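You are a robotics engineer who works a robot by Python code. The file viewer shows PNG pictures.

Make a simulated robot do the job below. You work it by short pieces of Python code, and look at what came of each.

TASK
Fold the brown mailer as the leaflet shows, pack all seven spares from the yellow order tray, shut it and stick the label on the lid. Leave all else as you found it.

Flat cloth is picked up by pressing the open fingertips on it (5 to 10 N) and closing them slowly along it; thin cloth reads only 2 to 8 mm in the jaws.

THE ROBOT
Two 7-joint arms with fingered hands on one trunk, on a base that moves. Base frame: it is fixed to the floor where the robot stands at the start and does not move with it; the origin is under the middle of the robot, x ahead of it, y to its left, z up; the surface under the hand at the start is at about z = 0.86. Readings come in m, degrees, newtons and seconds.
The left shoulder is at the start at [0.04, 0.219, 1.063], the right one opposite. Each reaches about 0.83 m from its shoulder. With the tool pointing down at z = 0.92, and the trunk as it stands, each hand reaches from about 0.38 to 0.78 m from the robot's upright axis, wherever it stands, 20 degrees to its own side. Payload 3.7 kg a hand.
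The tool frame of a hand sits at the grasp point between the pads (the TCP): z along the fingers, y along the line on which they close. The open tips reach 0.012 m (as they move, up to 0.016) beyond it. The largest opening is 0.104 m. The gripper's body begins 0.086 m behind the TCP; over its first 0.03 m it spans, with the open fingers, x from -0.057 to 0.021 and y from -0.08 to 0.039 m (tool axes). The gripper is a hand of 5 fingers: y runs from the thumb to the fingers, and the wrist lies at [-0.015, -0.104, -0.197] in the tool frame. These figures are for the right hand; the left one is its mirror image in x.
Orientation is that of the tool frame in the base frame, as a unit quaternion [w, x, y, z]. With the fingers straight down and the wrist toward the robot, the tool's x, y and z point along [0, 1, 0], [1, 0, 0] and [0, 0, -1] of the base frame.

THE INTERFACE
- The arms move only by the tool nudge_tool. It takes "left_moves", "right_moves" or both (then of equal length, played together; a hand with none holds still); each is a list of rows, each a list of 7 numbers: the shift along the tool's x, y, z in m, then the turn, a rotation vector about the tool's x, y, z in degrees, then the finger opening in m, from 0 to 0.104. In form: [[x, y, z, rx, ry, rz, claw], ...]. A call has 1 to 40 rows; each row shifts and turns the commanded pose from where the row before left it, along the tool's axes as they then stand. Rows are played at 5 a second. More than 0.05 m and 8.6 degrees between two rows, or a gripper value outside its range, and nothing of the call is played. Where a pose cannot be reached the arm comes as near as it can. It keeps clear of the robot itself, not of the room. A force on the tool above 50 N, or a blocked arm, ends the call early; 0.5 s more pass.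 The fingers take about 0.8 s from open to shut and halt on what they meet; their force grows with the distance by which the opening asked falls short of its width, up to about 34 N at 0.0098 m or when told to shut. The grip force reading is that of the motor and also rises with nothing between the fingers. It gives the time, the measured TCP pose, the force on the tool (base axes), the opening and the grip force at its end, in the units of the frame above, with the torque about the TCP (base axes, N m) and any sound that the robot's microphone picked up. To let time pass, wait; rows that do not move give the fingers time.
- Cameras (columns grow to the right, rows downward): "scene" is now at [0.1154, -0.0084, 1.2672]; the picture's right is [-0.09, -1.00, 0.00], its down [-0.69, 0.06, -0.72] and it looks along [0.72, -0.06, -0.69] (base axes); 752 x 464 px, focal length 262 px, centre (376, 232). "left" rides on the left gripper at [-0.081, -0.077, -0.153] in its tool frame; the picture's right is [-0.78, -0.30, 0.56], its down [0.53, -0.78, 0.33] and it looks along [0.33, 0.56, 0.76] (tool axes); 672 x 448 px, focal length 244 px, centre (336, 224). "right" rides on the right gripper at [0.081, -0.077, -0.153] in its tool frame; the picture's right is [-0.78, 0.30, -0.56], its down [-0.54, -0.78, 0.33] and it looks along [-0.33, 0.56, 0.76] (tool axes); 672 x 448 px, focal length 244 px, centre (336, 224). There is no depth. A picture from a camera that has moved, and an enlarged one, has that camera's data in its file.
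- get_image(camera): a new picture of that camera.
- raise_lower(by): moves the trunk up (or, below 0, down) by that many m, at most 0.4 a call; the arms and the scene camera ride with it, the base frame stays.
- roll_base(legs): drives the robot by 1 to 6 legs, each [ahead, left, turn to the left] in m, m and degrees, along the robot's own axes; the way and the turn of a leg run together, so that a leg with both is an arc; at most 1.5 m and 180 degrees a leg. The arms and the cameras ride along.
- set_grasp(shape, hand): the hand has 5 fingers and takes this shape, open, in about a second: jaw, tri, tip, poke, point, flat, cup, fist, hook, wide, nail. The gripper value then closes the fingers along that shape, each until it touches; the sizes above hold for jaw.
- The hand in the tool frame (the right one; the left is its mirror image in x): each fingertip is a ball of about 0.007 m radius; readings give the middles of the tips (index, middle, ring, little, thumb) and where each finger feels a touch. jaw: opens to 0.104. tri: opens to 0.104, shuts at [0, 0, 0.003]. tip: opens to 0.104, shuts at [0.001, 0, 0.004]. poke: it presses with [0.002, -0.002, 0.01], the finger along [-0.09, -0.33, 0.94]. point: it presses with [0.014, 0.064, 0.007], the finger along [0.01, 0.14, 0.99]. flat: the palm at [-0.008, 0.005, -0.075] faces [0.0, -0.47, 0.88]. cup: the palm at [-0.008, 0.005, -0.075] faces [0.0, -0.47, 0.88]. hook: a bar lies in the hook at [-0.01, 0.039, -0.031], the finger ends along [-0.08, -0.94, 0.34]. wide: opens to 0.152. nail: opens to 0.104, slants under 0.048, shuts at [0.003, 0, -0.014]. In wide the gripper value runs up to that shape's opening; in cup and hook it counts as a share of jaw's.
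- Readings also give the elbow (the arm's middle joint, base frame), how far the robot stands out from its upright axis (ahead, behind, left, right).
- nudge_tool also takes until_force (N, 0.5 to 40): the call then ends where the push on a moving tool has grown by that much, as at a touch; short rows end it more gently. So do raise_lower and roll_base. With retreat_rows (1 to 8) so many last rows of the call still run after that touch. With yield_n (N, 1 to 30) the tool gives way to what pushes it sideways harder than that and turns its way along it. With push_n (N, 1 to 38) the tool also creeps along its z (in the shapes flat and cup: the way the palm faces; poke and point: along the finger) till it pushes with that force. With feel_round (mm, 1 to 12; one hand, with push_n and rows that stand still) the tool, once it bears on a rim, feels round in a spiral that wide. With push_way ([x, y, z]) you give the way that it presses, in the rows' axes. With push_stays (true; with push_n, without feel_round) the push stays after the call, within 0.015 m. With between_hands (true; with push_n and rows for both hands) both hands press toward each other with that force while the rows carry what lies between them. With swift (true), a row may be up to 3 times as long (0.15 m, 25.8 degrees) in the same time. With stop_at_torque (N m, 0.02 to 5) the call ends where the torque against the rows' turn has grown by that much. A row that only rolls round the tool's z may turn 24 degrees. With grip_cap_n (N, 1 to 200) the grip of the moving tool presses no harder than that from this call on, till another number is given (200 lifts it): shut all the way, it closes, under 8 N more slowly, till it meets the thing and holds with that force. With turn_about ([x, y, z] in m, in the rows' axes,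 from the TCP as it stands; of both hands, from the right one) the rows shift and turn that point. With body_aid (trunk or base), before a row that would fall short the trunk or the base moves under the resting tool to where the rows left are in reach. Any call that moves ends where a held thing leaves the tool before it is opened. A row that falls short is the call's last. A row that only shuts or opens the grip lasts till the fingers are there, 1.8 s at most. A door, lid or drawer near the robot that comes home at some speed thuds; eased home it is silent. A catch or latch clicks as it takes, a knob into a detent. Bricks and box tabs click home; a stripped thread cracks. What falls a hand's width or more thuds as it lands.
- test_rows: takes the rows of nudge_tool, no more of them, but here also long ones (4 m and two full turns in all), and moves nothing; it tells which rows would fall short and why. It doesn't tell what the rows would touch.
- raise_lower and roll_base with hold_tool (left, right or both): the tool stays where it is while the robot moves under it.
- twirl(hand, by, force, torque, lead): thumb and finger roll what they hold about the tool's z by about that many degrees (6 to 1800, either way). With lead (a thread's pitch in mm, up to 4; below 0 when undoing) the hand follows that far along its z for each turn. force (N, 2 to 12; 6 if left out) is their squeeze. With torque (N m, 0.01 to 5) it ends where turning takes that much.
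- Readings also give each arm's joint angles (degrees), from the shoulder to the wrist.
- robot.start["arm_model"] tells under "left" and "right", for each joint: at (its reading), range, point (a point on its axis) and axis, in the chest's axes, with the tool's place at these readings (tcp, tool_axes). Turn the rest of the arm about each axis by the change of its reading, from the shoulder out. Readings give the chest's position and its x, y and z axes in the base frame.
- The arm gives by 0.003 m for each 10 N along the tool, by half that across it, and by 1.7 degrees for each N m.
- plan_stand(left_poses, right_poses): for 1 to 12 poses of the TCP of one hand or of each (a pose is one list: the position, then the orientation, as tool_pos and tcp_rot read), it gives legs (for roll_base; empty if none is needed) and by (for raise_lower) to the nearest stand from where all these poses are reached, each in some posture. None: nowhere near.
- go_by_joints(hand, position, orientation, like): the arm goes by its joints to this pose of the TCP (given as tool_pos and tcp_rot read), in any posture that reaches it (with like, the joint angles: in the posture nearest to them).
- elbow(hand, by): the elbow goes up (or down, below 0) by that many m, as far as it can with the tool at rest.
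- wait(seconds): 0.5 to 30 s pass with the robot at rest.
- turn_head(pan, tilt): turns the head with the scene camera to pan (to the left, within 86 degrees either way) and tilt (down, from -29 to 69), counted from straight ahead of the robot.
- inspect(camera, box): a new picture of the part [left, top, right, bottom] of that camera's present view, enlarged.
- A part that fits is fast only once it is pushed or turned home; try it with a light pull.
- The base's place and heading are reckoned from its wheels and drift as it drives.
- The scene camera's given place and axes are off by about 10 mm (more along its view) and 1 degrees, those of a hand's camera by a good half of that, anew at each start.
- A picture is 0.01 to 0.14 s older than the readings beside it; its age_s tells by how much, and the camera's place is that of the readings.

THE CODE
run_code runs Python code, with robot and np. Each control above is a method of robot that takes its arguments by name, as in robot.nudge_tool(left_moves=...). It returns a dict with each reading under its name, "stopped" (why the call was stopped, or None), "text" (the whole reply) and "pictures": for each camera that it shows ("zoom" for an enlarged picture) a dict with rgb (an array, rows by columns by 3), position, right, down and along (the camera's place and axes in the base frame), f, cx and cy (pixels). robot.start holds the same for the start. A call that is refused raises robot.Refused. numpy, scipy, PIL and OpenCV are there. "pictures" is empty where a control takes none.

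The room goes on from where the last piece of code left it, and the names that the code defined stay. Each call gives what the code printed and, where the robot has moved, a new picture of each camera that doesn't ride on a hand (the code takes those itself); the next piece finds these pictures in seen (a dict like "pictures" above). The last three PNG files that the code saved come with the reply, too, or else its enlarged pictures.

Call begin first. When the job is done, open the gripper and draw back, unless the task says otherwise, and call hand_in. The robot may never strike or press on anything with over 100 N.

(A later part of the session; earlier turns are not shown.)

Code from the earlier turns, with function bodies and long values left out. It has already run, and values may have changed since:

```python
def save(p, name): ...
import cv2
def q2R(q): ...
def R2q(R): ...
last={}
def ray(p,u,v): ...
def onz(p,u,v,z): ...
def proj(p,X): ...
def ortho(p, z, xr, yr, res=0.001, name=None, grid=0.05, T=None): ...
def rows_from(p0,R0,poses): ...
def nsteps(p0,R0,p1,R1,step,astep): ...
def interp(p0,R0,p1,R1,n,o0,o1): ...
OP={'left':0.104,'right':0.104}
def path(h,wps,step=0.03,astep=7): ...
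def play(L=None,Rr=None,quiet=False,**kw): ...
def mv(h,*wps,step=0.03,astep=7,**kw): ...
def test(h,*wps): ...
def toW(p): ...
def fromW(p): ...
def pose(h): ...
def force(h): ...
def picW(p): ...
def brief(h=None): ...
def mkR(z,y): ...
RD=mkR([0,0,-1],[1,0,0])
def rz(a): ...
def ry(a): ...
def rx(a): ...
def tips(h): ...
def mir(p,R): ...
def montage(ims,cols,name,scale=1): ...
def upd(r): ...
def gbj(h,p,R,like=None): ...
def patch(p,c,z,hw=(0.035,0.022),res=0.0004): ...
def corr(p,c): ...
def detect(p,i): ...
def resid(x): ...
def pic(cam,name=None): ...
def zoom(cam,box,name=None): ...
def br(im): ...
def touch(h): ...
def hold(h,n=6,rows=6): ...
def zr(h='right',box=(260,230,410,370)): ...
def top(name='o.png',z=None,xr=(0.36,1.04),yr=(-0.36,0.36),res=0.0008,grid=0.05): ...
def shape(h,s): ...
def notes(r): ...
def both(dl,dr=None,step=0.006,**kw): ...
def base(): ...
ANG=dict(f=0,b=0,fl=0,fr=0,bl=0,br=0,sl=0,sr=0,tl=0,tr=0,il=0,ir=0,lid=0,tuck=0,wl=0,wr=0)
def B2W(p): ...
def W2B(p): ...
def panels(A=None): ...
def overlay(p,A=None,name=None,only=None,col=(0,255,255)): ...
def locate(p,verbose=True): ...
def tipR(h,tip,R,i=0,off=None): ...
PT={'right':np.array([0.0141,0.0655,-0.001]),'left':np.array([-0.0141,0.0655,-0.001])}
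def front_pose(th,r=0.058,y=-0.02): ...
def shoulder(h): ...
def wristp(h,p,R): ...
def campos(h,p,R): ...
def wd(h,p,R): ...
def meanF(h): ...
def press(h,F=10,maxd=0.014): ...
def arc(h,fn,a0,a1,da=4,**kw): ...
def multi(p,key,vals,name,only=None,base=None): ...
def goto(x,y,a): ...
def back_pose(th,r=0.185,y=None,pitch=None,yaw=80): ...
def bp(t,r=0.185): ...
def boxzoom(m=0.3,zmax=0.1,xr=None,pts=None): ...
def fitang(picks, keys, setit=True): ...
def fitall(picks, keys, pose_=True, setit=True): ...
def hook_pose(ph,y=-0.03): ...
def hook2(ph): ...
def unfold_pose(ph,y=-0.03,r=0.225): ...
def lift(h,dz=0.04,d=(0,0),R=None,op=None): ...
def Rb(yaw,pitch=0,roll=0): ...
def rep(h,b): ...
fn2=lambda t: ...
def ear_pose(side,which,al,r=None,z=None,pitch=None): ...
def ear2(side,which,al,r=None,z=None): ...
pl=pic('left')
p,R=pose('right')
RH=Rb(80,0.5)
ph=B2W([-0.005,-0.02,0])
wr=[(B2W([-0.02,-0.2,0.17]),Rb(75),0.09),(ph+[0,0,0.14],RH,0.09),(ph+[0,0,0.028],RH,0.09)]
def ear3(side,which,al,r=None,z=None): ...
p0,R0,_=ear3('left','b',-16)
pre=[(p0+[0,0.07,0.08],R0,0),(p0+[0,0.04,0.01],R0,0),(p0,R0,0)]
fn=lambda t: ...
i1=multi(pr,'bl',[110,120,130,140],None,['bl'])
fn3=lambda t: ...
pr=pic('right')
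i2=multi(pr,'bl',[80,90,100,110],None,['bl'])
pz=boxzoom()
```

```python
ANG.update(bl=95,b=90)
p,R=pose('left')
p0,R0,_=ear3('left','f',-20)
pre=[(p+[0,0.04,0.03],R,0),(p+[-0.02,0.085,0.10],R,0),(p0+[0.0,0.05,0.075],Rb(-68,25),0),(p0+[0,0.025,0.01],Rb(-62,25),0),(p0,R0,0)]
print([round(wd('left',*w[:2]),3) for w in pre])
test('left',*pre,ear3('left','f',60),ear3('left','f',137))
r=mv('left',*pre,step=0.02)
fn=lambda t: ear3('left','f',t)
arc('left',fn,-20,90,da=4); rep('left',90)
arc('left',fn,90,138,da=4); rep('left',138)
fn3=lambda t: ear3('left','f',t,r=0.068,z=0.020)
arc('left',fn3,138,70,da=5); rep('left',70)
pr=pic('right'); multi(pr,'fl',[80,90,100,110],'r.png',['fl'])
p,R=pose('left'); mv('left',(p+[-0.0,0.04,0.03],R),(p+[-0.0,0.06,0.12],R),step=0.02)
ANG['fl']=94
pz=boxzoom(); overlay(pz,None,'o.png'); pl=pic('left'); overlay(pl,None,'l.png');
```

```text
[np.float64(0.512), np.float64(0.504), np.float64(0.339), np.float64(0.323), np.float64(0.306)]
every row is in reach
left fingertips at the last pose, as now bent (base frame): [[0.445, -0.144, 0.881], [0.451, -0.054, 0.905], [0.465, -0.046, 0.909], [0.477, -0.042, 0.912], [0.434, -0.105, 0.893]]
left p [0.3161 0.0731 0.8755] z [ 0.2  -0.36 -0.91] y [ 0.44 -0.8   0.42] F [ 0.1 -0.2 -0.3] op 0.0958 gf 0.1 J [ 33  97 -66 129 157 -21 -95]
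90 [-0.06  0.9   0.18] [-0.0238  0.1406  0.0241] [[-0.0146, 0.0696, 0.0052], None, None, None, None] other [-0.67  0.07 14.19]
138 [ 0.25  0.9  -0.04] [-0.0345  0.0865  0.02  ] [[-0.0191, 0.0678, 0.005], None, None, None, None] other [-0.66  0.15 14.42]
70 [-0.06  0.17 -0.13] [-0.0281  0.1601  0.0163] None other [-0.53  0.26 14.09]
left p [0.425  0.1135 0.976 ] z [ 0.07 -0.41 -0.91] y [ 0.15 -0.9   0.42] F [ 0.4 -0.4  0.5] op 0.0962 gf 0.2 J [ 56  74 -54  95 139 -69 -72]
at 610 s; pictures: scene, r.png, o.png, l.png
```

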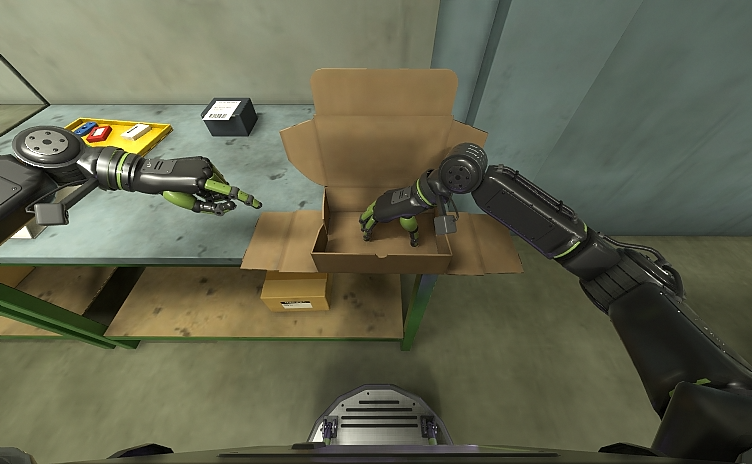

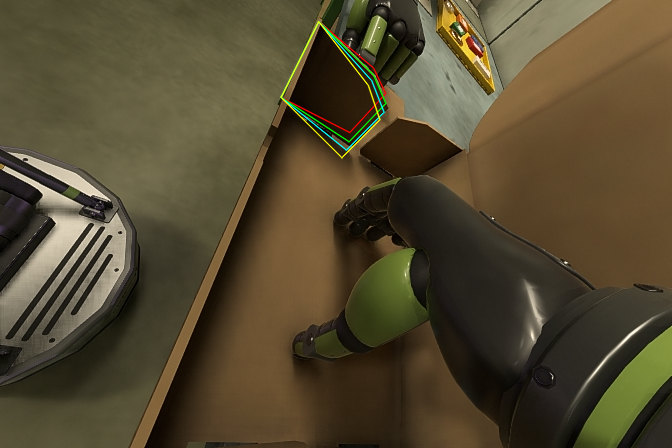

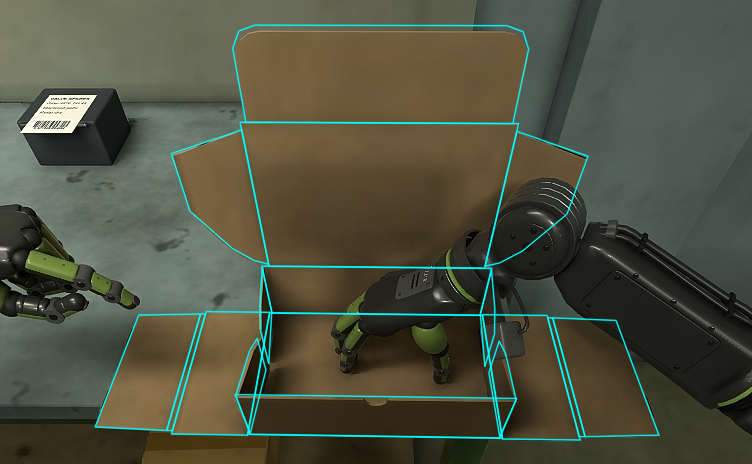

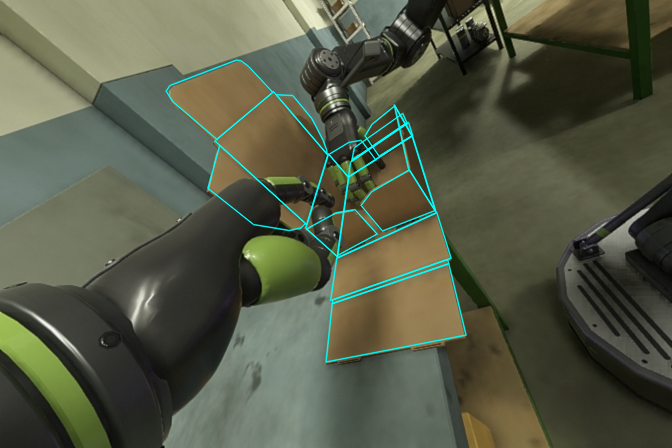

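```python
ANG['fl']=92
lift('right',0.125)
goto(-0.095,-0.165,0)
mv('right',(B2W([-0.06,-0.17,0.16]),Rb(70),0.07),step=0.025)
pz=boxzoom(); locate(pz); overlay(pz,None,'o.png')
RH=Rb(80,0.0); ph=B2W([-0.005,-0.045,0])
mv('right',(ph+[0,0,0.14],RH,0.066),(ph+[0,0,0.028],RH,0.066),step=0.025)
mv('right',(ph+[0,0,0.002],RH,0.066),step=0.004,until_force=3)
press('right',16); print(W2B(tips('right')))
def side_pose(side,u,rho=0.05,x=None):
    # u<=96: whole flap about the bottom crease; beyond: inner panel about the top creases
    s=1 if side=='left' else -1
    def at(th,g):
        t=np.radians(th); a=np.radians(th+g); h=np.radians(th+g/2)
        p=np.array([0.131,-0.0012])+0.079*np.array([np.cos(t),np.sin(t)])+0.006*np.array([np.cos(h),np.sin(h)])+rho*np.array([np.cos(a),np.sin(a)])
        return p+0.0085*np.array([np.sin(a),-np.cos(a)])
    th=min(u,90); g=np.interp(u,[0,30,90],[0,15,15])+max(0,u-90)
    yz=at(th,g)
    x=np.interp(u,[8,25],[-0.064,-0.056]) if x is None else x
    tip=B2W([x,s*yz[0],yz[1]])
    pitch=np.interp(u,[0,20,70,175],[80,78,58,50]); yaw=np.interp(u,[0,90,175],[0,12,20])
    R=Rb(-s*yaw,pitch)
    return (tipR(side,tip,R,off=PT[side]),R,0.0)
p0,R0,_=side_pose('left',-8)
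Rm=Rb(-25,50)
pre=[(tipR('left',B2W([-0.10,0.33,0.09]),Rm,off=PT['left']),Rm,0),(tipR('left',B2W([-0.125,0.29,0.02]),Rb(-10,70),off=PT['left']),Rb(-10,70),0),(p0+[-0.055,0,0],R0,0),(p0,R0,0)]
print([round(wd('left',*w[:2]),3) for w in pre+[side_pose('left',t) for t in(0,30,60,90,130,175)]])
test('left',*pre,*[side_pose('left',t) for t in(0,30,60,90,130,175)])
```

```text
right p [ 0.4424 -0.1837  0.9968] z [ 0.    0.01 -1.  ] y [0.19 0.98 0.01] F [ 0.4 -0.5 -0.8] op 0.0893 gf 0.0 J [ 68  27 -50 103  84 -86 -12]
base [-0.0933 -0.1592  0.2   ] None
right p [ 0.3843 -0.3346  1.021 ] z [-0.  0. -1.] y [ 0.36  0.93 -0.  ] F [-1.3 -1.6  0.1] op 0.0708 gf 0.2 J [ 67  44 -40 100  92 -90 -20]
slots 1 {'c': array([ 0.4455, -0.1658,  0.8635]), 'yaw': np.float64(-0.9049677514054005)}
right p [ 0.4389 -0.2103  0.8948] z [ 0.  0. -1.] y [0.19 0.98 0.  ] F [-0.8  0.9  0.7] op 0.0685 gf 0.0 J [ 62  24 -52  81  80 -78 -35]
right p [ 0.4397 -0.211   0.8756] z [ 0.  0. -1.] y [0.19 0.98 0.  ] F [0.8 0.1 1.6] op 0.0553 gf 8.3 J [ 60  24 -52  80  80 -76 -36]
STOPPED stopped in row 7 (right hand): the force on the tool changed by as much as was asked; the commanded pose now lies on the row's line, as far along as the tool got
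press right d 0.0098 F [-2.42 -1.89 14.48] z [ 0.4409 -0.2089  0.8735] [False, True, False, False, True]
[[-0.0023 -0.0031  0.0064]
 [ 0.014  -0.0043  0.0062]
 [ 0.0307 -0.0073  0.011 ]
 [ 0.0461 -0.0096  0.023 ]
 [-0.0117 -0.0849  0.0072]]
[np.float64(0.364), np.float64(0.404), np.float64(0.472), np.float64(0.494), np.float64(0.478), np.float64(0.388), np.float64(0.298), np.float64(0.268), np.float64(0.274), np.float64(0.293)]
every row is in reach
left fingertips at the last pose, as now bent (base frame): [[0.425, -0.157, 0.942], [0.341, -0.117, 0.926], [0.338, -0.101, 0.927], [0.337, -0.089, 0.929], [0.383, -0.152, 0.934]]
at 628 s; pictures: scene, o.png
```

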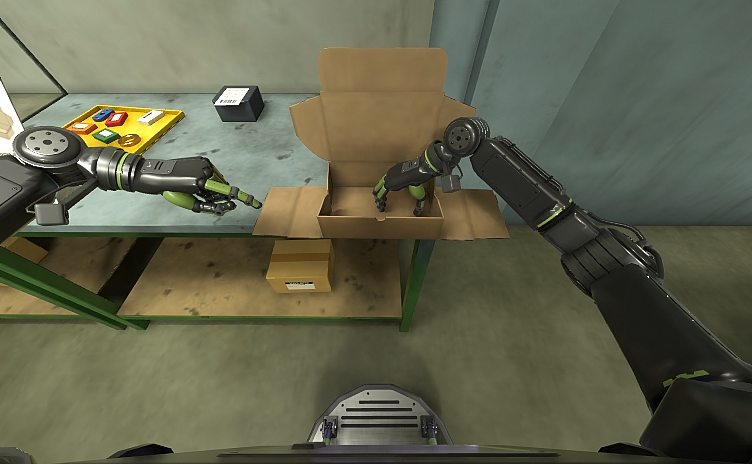

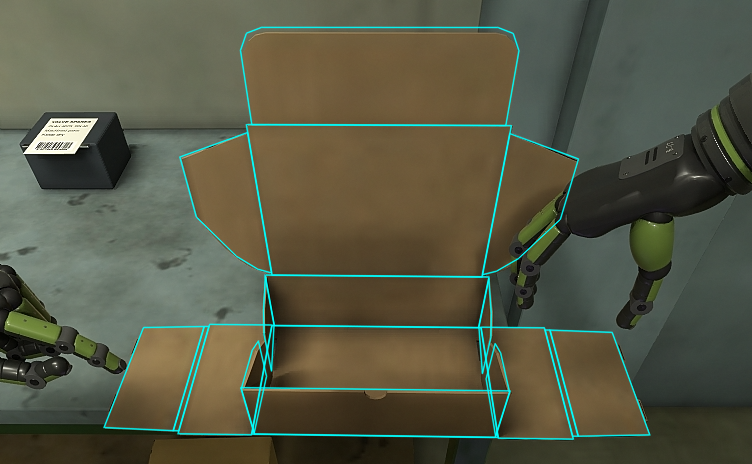

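```python
def side_pose(side,u,rho=0.05,x=None):
    s=1 if side=='left' else -1
    def at(th,g):
        t=np.radians(th); a=np.radians(th+g); h=np.radians(th+g/2)
        p=np.array([0.131,-0.0012])+0.079*np.array([np.cos(t),np.sin(t)])+0.006*np.array([np.cos(h),np.sin(h)])+rho*np.array([np.cos(a),np.sin(a)])
        return p+0.0085*np.array([np.sin(a),-np.cos(a)])
    th=min(u,90); g=np.interp(u,[0,30,90],[0,15,15])+max(0,u-90)
    yz=at(th,g)
    x=np.interp(u,[8,25,100,160],[-0.065,-0.056,-0.056,-0.048]) if x is None else x
    tip=B2W([x,s*yz[0],yz[1]])
    pitch=np.interp(u,[0,20,70,130,175],[80,78,58,48,34]); yaw=np.interp(u,[0,90,175],[0,12,20])
    R=Rb(-s*yaw,pitch)
    return (tipR(side,tip,R,off=PT[side]),R,0.0)
p0,R0,_=side_pose('left',-8)
mv('left',*pre[:3],step=0.02,astep=6)
mv('left',(p0,R0,0),step=0.006,until_force=2); print(W2B(tips('left')[0]),touch('left'))
fn=lambda t: side_pose('left',t)
a=-8
for b in (10,35,60):
    arc('left',fn,a,b,da=2.5); a=b; rep('left',b)
pr=pic('right'); overlay(pr,dict(sl=58,tl=9,il=9),'r.png'); pl=pic('left'); overlay(pl,dict(sl=58,tl=9,il=9),'l.png');
```

```text
left p [0.3219 0.1144 0.7709] z [ 0.99 -0.02 -0.17] y [ 0.17 -0.    0.99] F [-0.6 -0.3 -0.1] op 0.0962 gf 0.2 J [ -16   -9   25   86  150  -56 -149]
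left p [0.3746 0.1136 0.7699] z [ 0.98 -0.02 -0.18] y [ 0.18 -0.    0.98] F [-0.7 -0.5 -0.2] op 0.0962 gf 0.1 J [ -10   -2   17   80  160  -50 -157]
[-0.0642  0.2642 -0.0314] None
10 [ 0.09 -0.22 -1.01] [-0.0637  0.2652  0.0146] [[-0.0152, 0.0682, -0.0149], None, None, None, None] other [-0.24  0.91 14.75]
35 [ 0.13  0.55 -0.76] [-0.0558  0.2377  0.0781] [[-0.0207, 0.0651, -0.0184], None, None, None, None] other [-0.47  0.39 14.68]
60 [0.32 1.01 0.03] [-0.0561  0.195   0.1155] [[-0.0207, 0.0635, -0.0173], None, None, None, None] other [-0.03 -0.22 13.83]
at 646 s; pictures: scene, r.png, l.png
```

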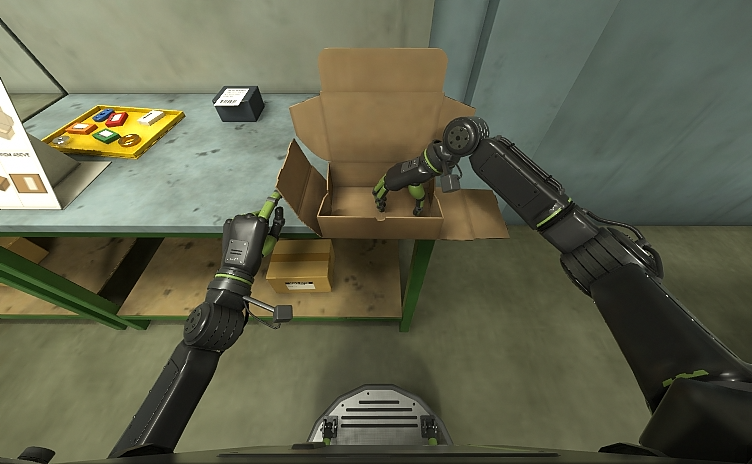

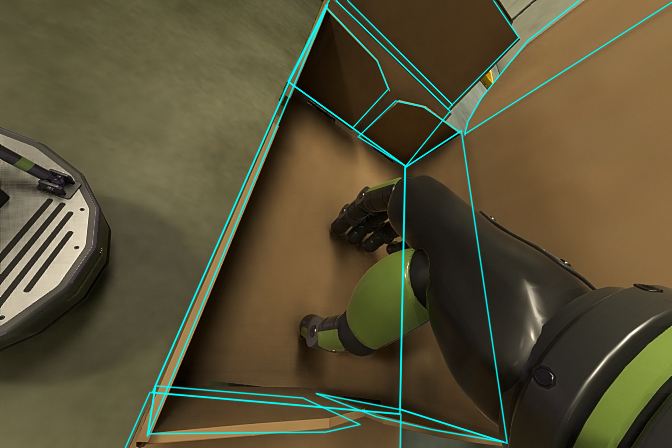

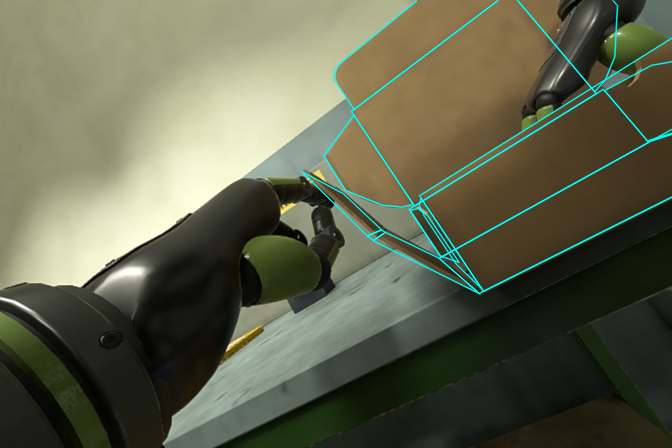

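```python
for b in (78,92,105):
    arc('left',fn,a,b,da=2.5); a=b; rep('left',b)
pr=pic('right'); overlay(pr,dict(sl=90,tl=15,il=15),'r.png'); pl=pic('left'); overlay(pl,dict(sl=90,tl=15,il=15),'l.png');
zoom('scene',[270,120,400,250],'z1.png');
```

```text
78 [ 0.48  1.33 -0.4 ] [-0.0568  0.1537  0.1272] [[-0.0198, 0.0642, 0.0009], None, None, None, None] other [-0.54  0.02 15.26]
92 [0.83 1.87 0.36] [-0.0557  0.1223  0.1323] [[-0.0185, 0.0624, 0.0015], None, None, None, None] other [-0.07 -0.23 14.6 ]
105 [0.35 1.93 1.15] [-0.0573  0.1127  0.1293] [[-0.0184, 0.0618, 0.0015], None, None, None, None] other [-0.74  0.12 14.94]
at 653 s; pictures: scene, r.png, l.png, z1.png
```

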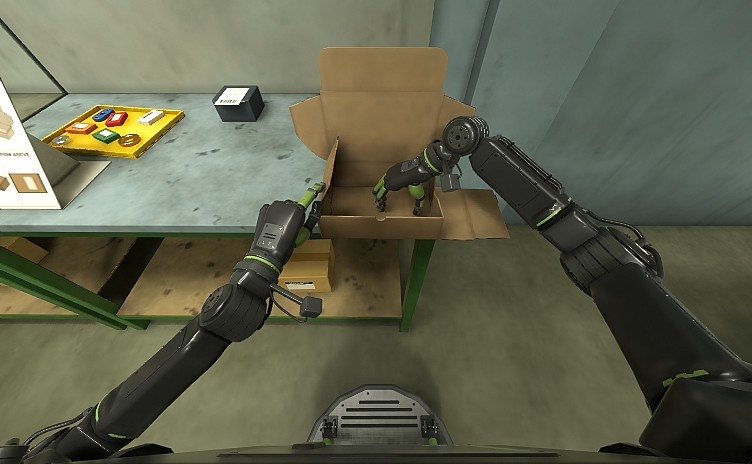

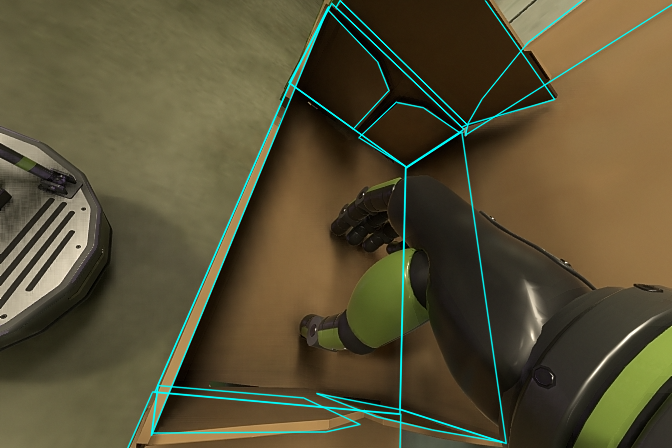

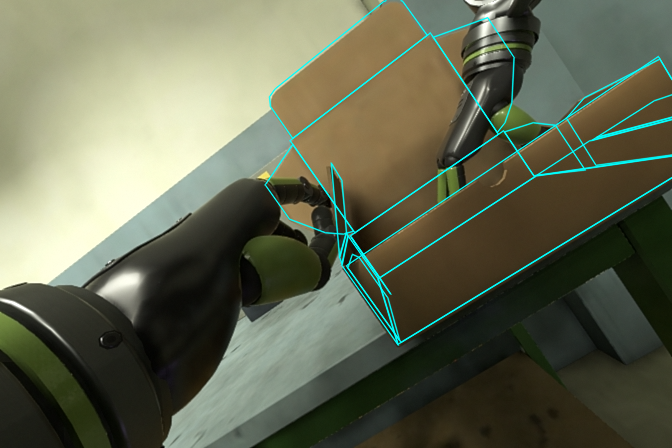

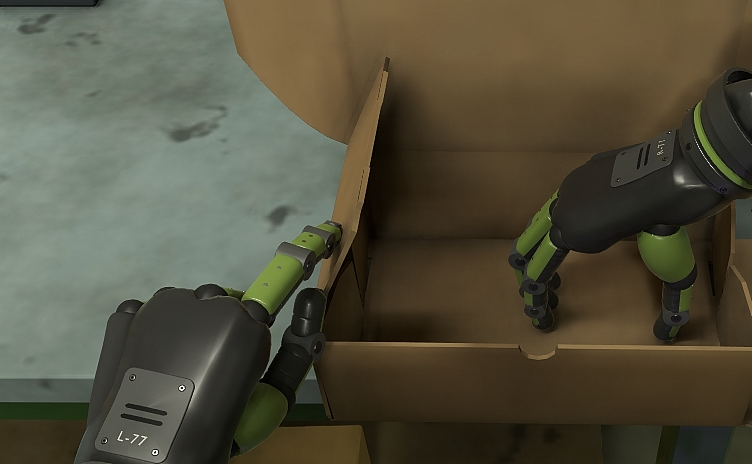

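```python
for b in (125,150,172):
    arc('left',fn,a,b,da=4); a=b; rep('left',b)
pr=pic('right'); overlay(pr,dict(sl=90,tl=48,il=48),'r.png'); pl=pic('left'); overlay(pl,dict(sl=90,tl=48,il=48),'l.png');
zoom('scene',[270,120,400,250],'z1.png');
```

```text
125 [-0.26  2.03  1.13] [-0.0519  0.096   0.1208] [[-0.0169, 0.0609, 0.0025], None, None, None, None] other [-0.29  0.03 14.56]
150 [-0.19  0.62  2.2 ] [-0.0511  0.0819  0.1016] [[-0.0163, 0.0594, 0.0035], None, None, None, None] other [-0.83 -0.57 14.56]
172 [ 0.08 -0.92  3.68] [-0.0485  0.0766  0.0817] [[-0.0136, 0.0598, 0.0035], [0.0114, 0.0174, -0.0237], None, None, None] other [-0.63 -0.31 15.15]
at 660 s; pictures: scene, r.png, l.png, z1.png
```

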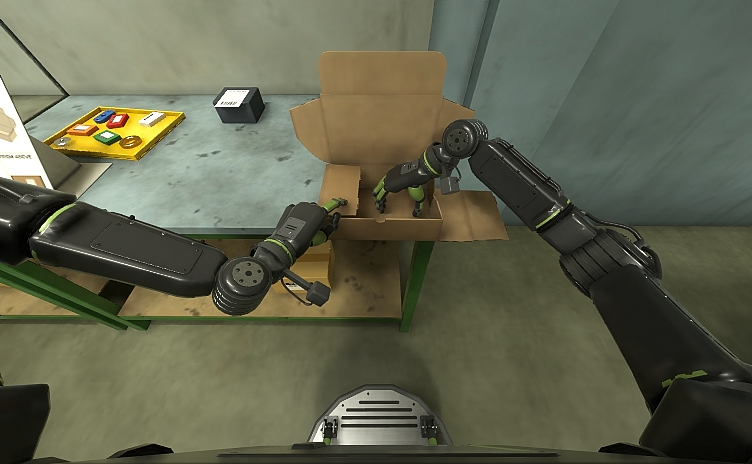

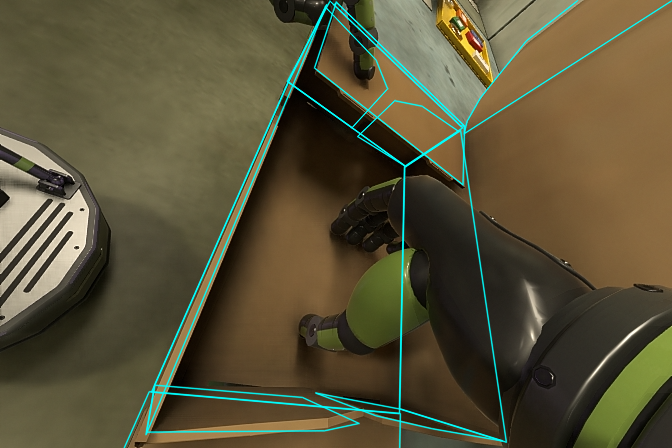

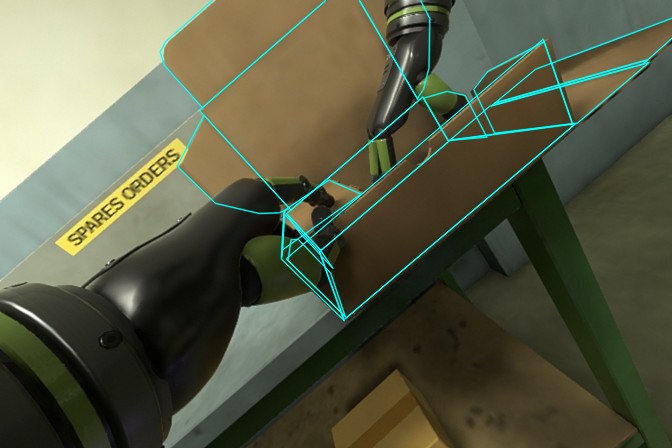

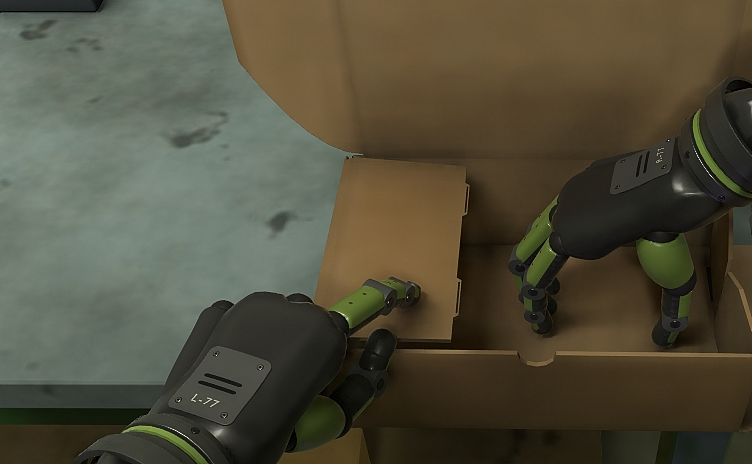

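```python
R=Rb(-20,36)
wps=[(tipR('left',B2W(t),R,off=PT['left']),R,0) for t in([-0.05,0.085,0.11],[-0.05,0.11,0.14],[-0.055,0.15,0.17],[-0.10,0.17,0.19])]
mv('left',*wps,step=0.008); print(touch('left'))
upd(robot.wait(seconds=0.5))
ANG.update(sl=62,tl=32,il=32)
pr=pic('right'); overlay(pr,None,'r.png'); pl=pic('left'); overlay(pl,None,'l.png');
pz=zoom('scene',[250,110,400,250]); overlay(pz,None,'o.png');
```

```text
>> left hand out of reach, approached as far as the arm can: row 8 (row 8: joint 3, 5 at its end (1 is at the shoulder); short by 0.007 m and 0.0 degrees)
left p [ 0.3525 -0.0303  0.9506] z [ 0.55 -0.21 -0.81] y [ 0.76 -0.29  0.59] F [ 0.3  0.5 -0.2] op 0.0 gf 0.0 J [ 116   49 -146  141  164   63  -58]
None
at 663 s; pictures: scene, r.png, l.png, o.png
```

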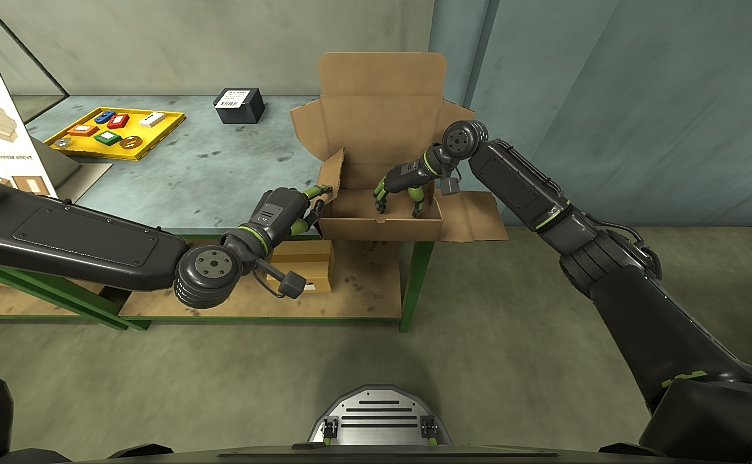

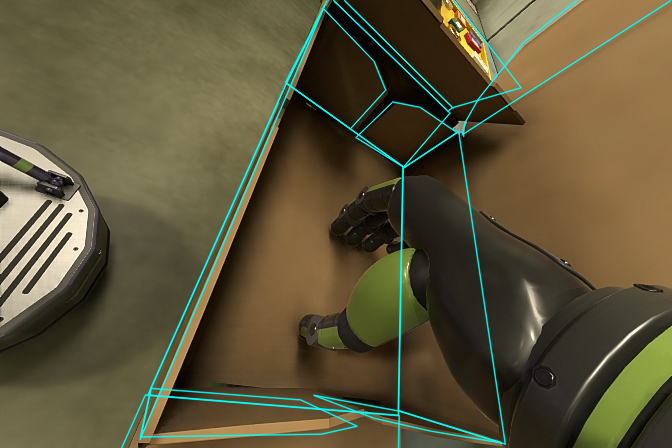

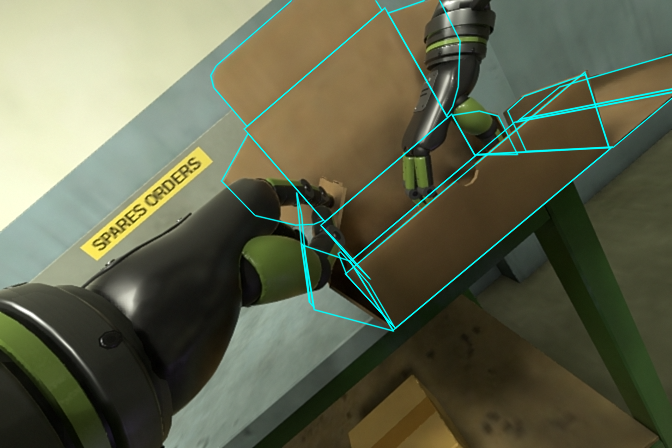

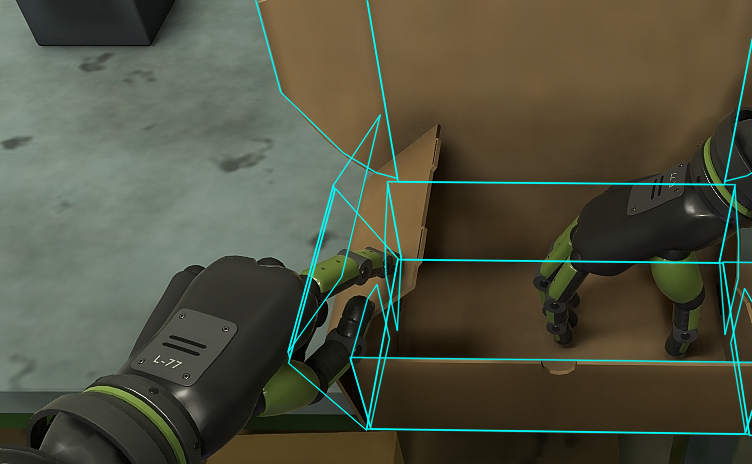

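```python
p,R=pose('left'); print(W2B(tips('left')[0]),toW(last['left_elbow']))
tip=tips('left')[0]
for d,Rn in(([0,0.04,0.04],R),([-0.04,0.04,0.02],R),([0,0.05,0.04],Rb(-45,30)),([0,0.05,0.04],Rb(-20,20)),([0,0.05,0.04],Rb(-5,36))):
    print(d); P=path('left',[(tipR('left',tip+d,Rn,off=PT['left']),Rn,0)],0.02,6); print(robot.test_rows(left_moves=rows_from(*pose('left'),P))['text'].split('\n')[0])
```

```text
[-0.0524  0.1044  0.1243] [0.1463 0.2852 1.2256]
[0, 0.04, 0.04]
left hand would fall short: row 2 (row 2: joint 3, 4, 5 at its end (1 is at the shoulder); short by 0.019 m and 1.0 degrees; another posture of the arm reaches the last pose; with body_aid the robot looks for a place from which the rows are in reach)
[-0.04, 0.04, 0.02]
left hand would fall short: row 2, 3, 4 (row 2: joint 3, 4, 5 at its end (1 is at the shoulder); short by 0.009 m and 0.0 degrees; the last pose is in reach with the trunk moved by -0.25 m; with body_aid the robot looks for a place from which the rows are in reach)
[0, 0.05, 0.04]
left hand would fall short: row 3, 4, 5 (row 3: joint 3, 5 at its end (1 is at the shoulder); short by 0.017 m and 5.0 degrees; another posture of the arm reaches the last pose; with body_aid the robot looks for a place from which the rows are in reach)
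[0, 0.05, 0.04]
left hand would fall short: row 1, 2, 3, 4 (row 1: joint 3, 5 at its end (1 is at the shoulder); short by 0.019 m and 4.0 degrees; another posture of the arm reaches the last pose; with body_aid the robot looks for a place from which the rows are in reach)
[0, 0.05, 0.04]
left hand would fall short: row 1, 2, 3 (row 1: joint 3, 5 at its end (1 is at the shoulder); short by 0.016 m and 5.0 degrees; the last pose is in reach with the trunk moved by 0.05 m; with body_aid the robot looks for a place from which the rows are in reach)
at 663 s; pictures: scene
```

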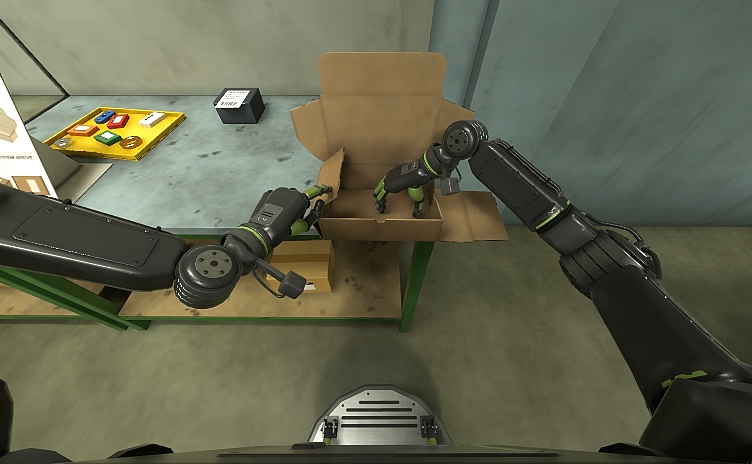

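```python
r=upd(robot.raise_lower(by=0.07,hold_tool='right')); notes(r); brief()
lift('right',0.13)
goto(-0.30,-0.165,0); brief()
pz=boxzoom(); overlay(pz,None,'o.png');
```

```text
left p [ 0.3505 -0.0298  1.0212] z [ 0.55 -0.21 -0.81] y [ 0.76 -0.29  0.59] F [-0.2 -0.2 -0.2] op 0.0 gf 0.0 J [ 117   49 -146  141  165   62  -59]
right p [ 0.4418 -0.2103  0.8743] z [ 0.  0. -1.] y [0.19 0.98 0.  ] F [-1.8 -1.  16.1] op 0.0668 gf 0.1 J [ 54  22 -54  74  77 -69 -43]
right p [ 0.4422 -0.2098  1.004 ] z [ 0.  0. -1.] y [0.19 0.98 0.  ] F [ 0.3 -0.5 -0.2] op 0.0663 gf 0.1 J [ 65  23 -50  81  81 -82 -33]
base [-0.2975 -0.1724  0.3   ] None
left p [ 0.1477 -0.0392  1.0219] z [ 0.55 -0.21 -0.81] y [ 0.76 -0.29  0.59] F [0.5 0.3 0. ] op 0.0 gf 0.0 J [ 117   49 -146  142  165   63  -59]
right p [ 0.2368 -0.2162  1.0039] z [ 0.01  0.   -1.  ] y [0.19 0.98 0.  ] F [ 0.1 -0.4  0. ] op 0.0663 gf 0.0 J [ 65  23 -50  81  81 -81 -33]
at 670 s; pictures: scene, o.png
```

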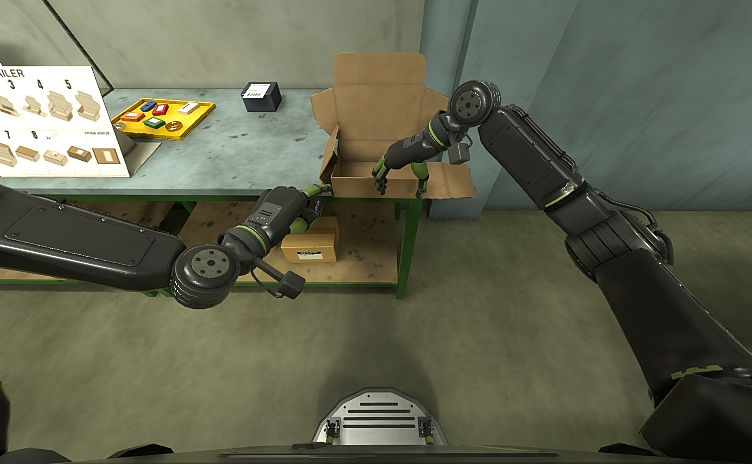

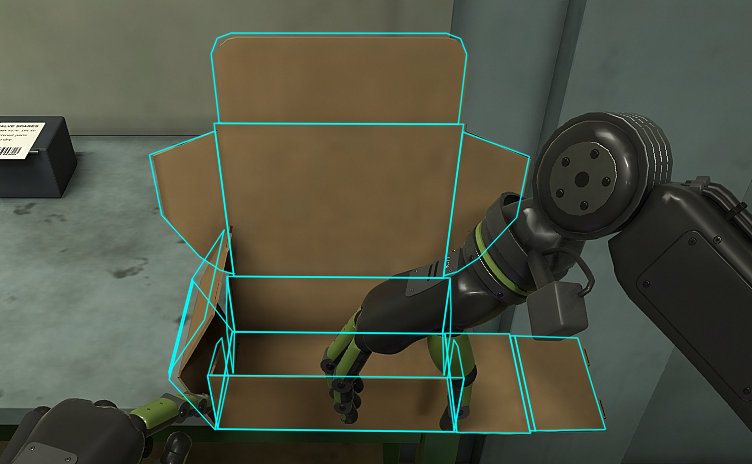

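```python
mv('right',([0.20,-0.36,1.03],rz(50)@RD),step=0.03)
gbj('left',[0.16,0.08,1.06],rz(-50)@RD,like=[65,55,-50,105,85,-80,-10])
shape('left','jaw')
mv('left',([0.16,-0.10,1.10],rz(-90)@ry(0)@RD,0.06),step=0.03)
# lean the hand so that its x axis points at the head camera
ps=pic('scene'); c=ps['position']; p,R=pose('left'); v=(p+[0,0,0.04]-c); v/=np.linalg.norm(v); print(v)
```

```text
right p [ 0.2016 -0.3617  1.031 ] z [ 0. -0. -1.] y [0.64 0.77 0.  ] F [ 0.2 -0.1  0.6] op 0.0664 gf 0.1 J [ 57  48 -40 105  77 -80  -6]
left p [0.1611 0.0796 1.0604] z [-0.  0. -1.] y [ 0.64 -0.77 -0.  ] F [-0.2 -0.2  0.1] op 0.0 gf 0.2 J [ 62  64 -44 110  91 -76 -10]
left jaw 0.0945 [[-0.0071, 0.0585, 0.0025], [0.0107, 0.0502, 0.0048], [0.0277, 0.0545, 0.0016], [0.0433, 0.0472, -0.0141], [-0.0006, -0.0549, 0.0033]]
left p [ 0.1598 -0.0986  1.0989] z [ 0. -0. -1.] y [ 0. -1.  0.] F [-0.5  0.5  0.3] op 0.0599 gf 0.1 J [ 75  32 -50  95  98 -90 -29]
[ 0.7855  0.159  -0.5981]
at 680 s; pictures: scene
```

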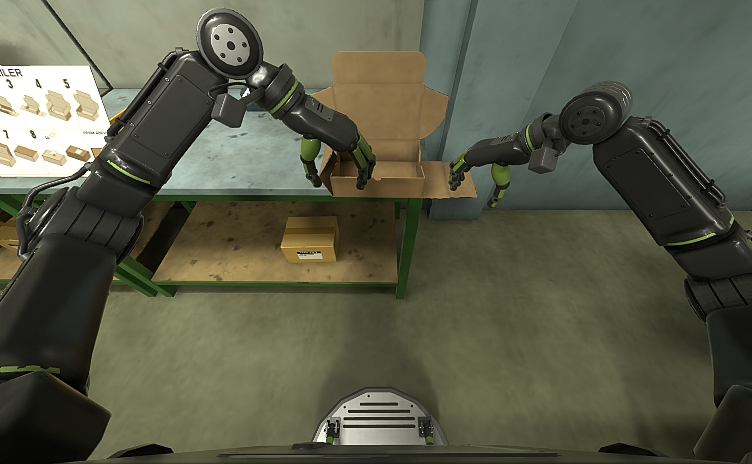

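```python
Rs=ry(-33)@rz(-90)@RD
def toolview(cam,h,xplane=0,res=0.0004):
    p,R=pose(h); pc=pic(cam); uv=np.array([proj(pc,p+R@np.array([0,y,z])) for y in(-0.11,0.09) for z in(-0.16,0.02)])
    pz=zoom(cam,[max(0,uv[:,0].min()),max(0,uv[:,1].min()),uv[:,0].max(),uv[:,1].max()])
    ys=np.arange(-0.11,0.09,res); zs=np.arange(-0.16,0.02,res); Y,Zz=np.meshgrid(ys,zs)
    Wp=np.stack([np.full_like(Y,xplane),Y,Zz],-1)@R.T+p; d=Wp-pz['position']; zz=d@pz['along']
    U=pz['cx']+pz['f']*(d@pz['right'])/zz; V=pz['cy']+pz['f']*(d@pz['down'])/zz
    im=cv2.remap(np.ascontiguousarray(pz['rgb']).astype(np.uint8),(U-0.5).astype(np.float32),(V-0.5).astype(np.float32),cv2.INTER_CUBIC)
    im=np.clip(255*(im/255.0)**0.7,0,255).astype(np.uint8); ov=im.copy()
    for y in np.arange(-0.10,0.09,0.02):
        c=int((y+0.11)/res); cv2.line(ov,(c,0),(c,im.shape[0]),(0,255,255),1); cv2.putText(im,'%d'%round(y*1000),(c+1,10),0,0.35,(255,255,0),1)
    for z in np.arange(-0.14,0.02,0.02):
        c=int((z+0.16)/res); cv2.line(ov,(0,c),(im.shape[1],c),(0,255,255),1); cv2.putText(im,'%d'%round(z*1000),(1,c-2),0,0.35,(255,255,0),1)
    return cv2.addWeighted(im,0.75,ov,0.25,0)
ims=[]
for op in (0.09,0.055,0.012):
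    play(L=path('left',[([0.22,-0.15,1.09],Rs,op)])+[([0.22,-0.15,1.09],Rs,op)]*4,quiet=True); print(op,last['left_fingertips'])
    ims.append(toolview('scene','left',-0.004))
montage(ims,3,'m.png')
```

```text
0.09 [[-0.0059, 0.052, 0.0041], [0.01, 0.0513, 0.0037], [0.0285, 0.0525, -0.0005], [0.0427, 0.0527, -0.0179], [0.0003, -0.0538, 0.0033]]
0.055 [[-0.0059, 0.0333, 0.0046], [0.0116, 0.0345, 0.0041], [0.0278, 0.0355, -0.0005], [0.0432, 0.0373, -0.0119], [0.0, -0.034, 0.0031]]
0.012 [[-0.0059, 0.0108, 0.0024], [0.0114, 0.0123, 0.0037], [0.028, 0.0135, 0.0003], [0.0427, 0.0157, -0.0122], [-0.0012, -0.0071, 0.0007]]
at 684 s; pictures: scene, m.png
```

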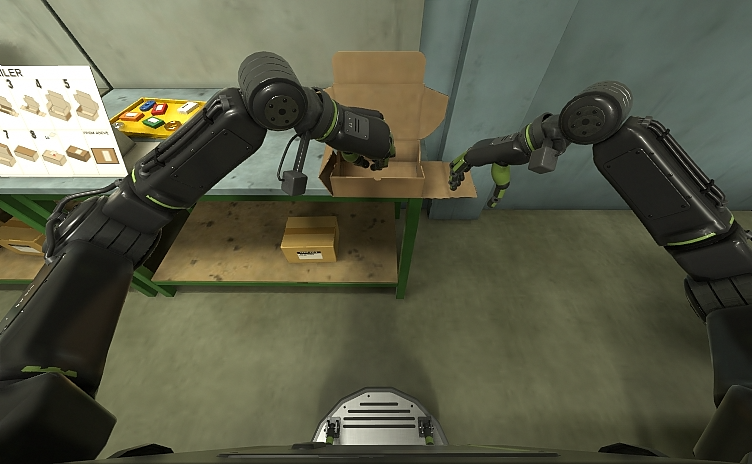

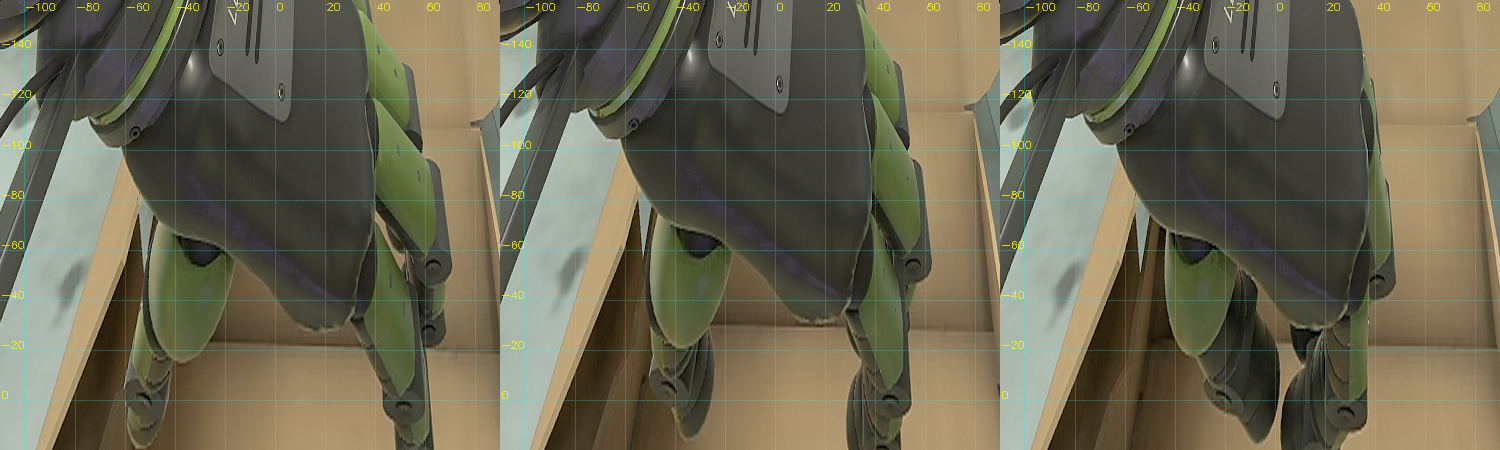

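```python
Rs=ry(30)@rz(-90)@RD
ims=[]
for op in (0.09,0.055,0.012):
    play(L=path('left',[([0.12,-0.15,1.09],Rs,op)])+[([0.12,-0.15,1.09],Rs,op)]*4,quiet=True)
    ims.append(toolview('scene','left',-0.004))
brief('left')
montage(ims,3,'m.png')
```

```text
left p [ 0.1192 -0.1488  1.0907] z [-0.5   0.   -0.86] y [ 0. -1. -0.] F [ 0.7 -0.  -0.7] op 0.0118 gf 0.1 J [ 73  20 -52  79 111 -98 -18]
at 690 s; pictures: scene, m.png
```

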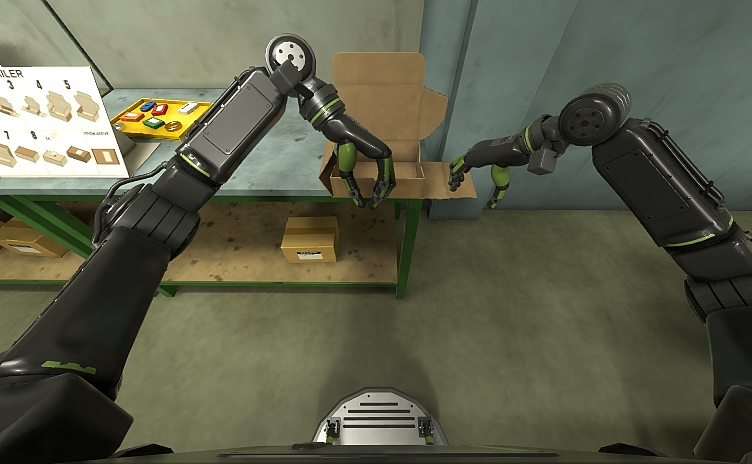

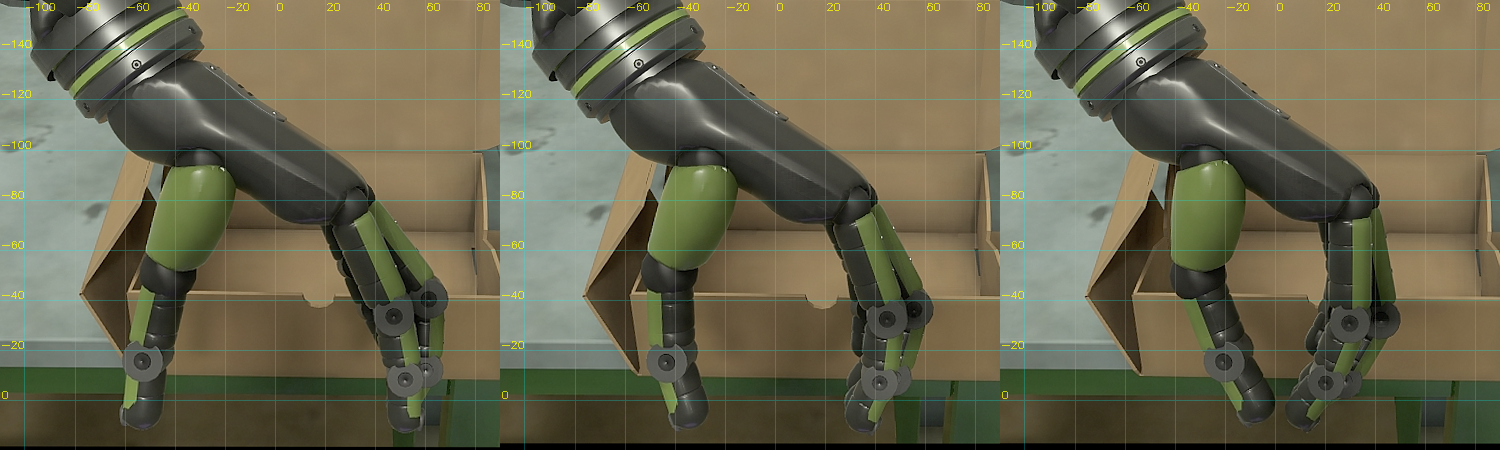

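```python
play(L=path('left',[([0.17,0.16,1.13],rz(-75)@ry(-10)@RD,0.08)]),Rr=path('right',[([0.17,-0.36,1.12],rz(65)@RD,0.066)]))
r=upd(robot.raise_lower(by=-0.06)); notes(r)
goto(-0.07,-0.165,0); brief()
pz=boxzoom(); ANG.update(sl=68,tl=33,il=33); overlay(pz,None,'o.png'); pl=pic('left'); overlay(pl,None,'l.png'); pr=pic('right'); overlay(pr,None,'r.png');
```

```text
left p [0.1705 0.1608 1.1304] z [ 0.05 -0.18 -0.98] y [ 0.25 -0.95  0.18] F [-0.2 -0.2  0.3] op 0.0809 gf 0.0 J [ 64  60 -31  82 112 -96 -51]
right p [ 0.1696 -0.3578  1.1179] z [-0.01 -0.   -1.  ] y [ 0.42  0.91 -0.  ] F [-0.5  0.4 -0.3] op 0.0664 gf 0.0 J [ 68  47 -37 103  92 -92 -15]
base [-0.0707 -0.1619  0.5   ] None
left p [0.4001 0.1697 1.0699] z [ 0.05 -0.18 -0.98] y [ 0.25 -0.95  0.18] F [ 0.3 -1.   0.1] op 0.0809 gf 0.0 J [ 65  60 -32  82 113 -96 -51]
right p [ 0.3988 -0.349   1.0584] z [-0.01 -0.   -1.  ] y [ 0.42  0.91 -0.  ] F [-0.5  0.1  1.2] op 0.0664 gf 0.1 J [ 68  47 -38 103  92 -92 -15]
at 697 s; pictures: scene, o.png, l.png, r.png
```

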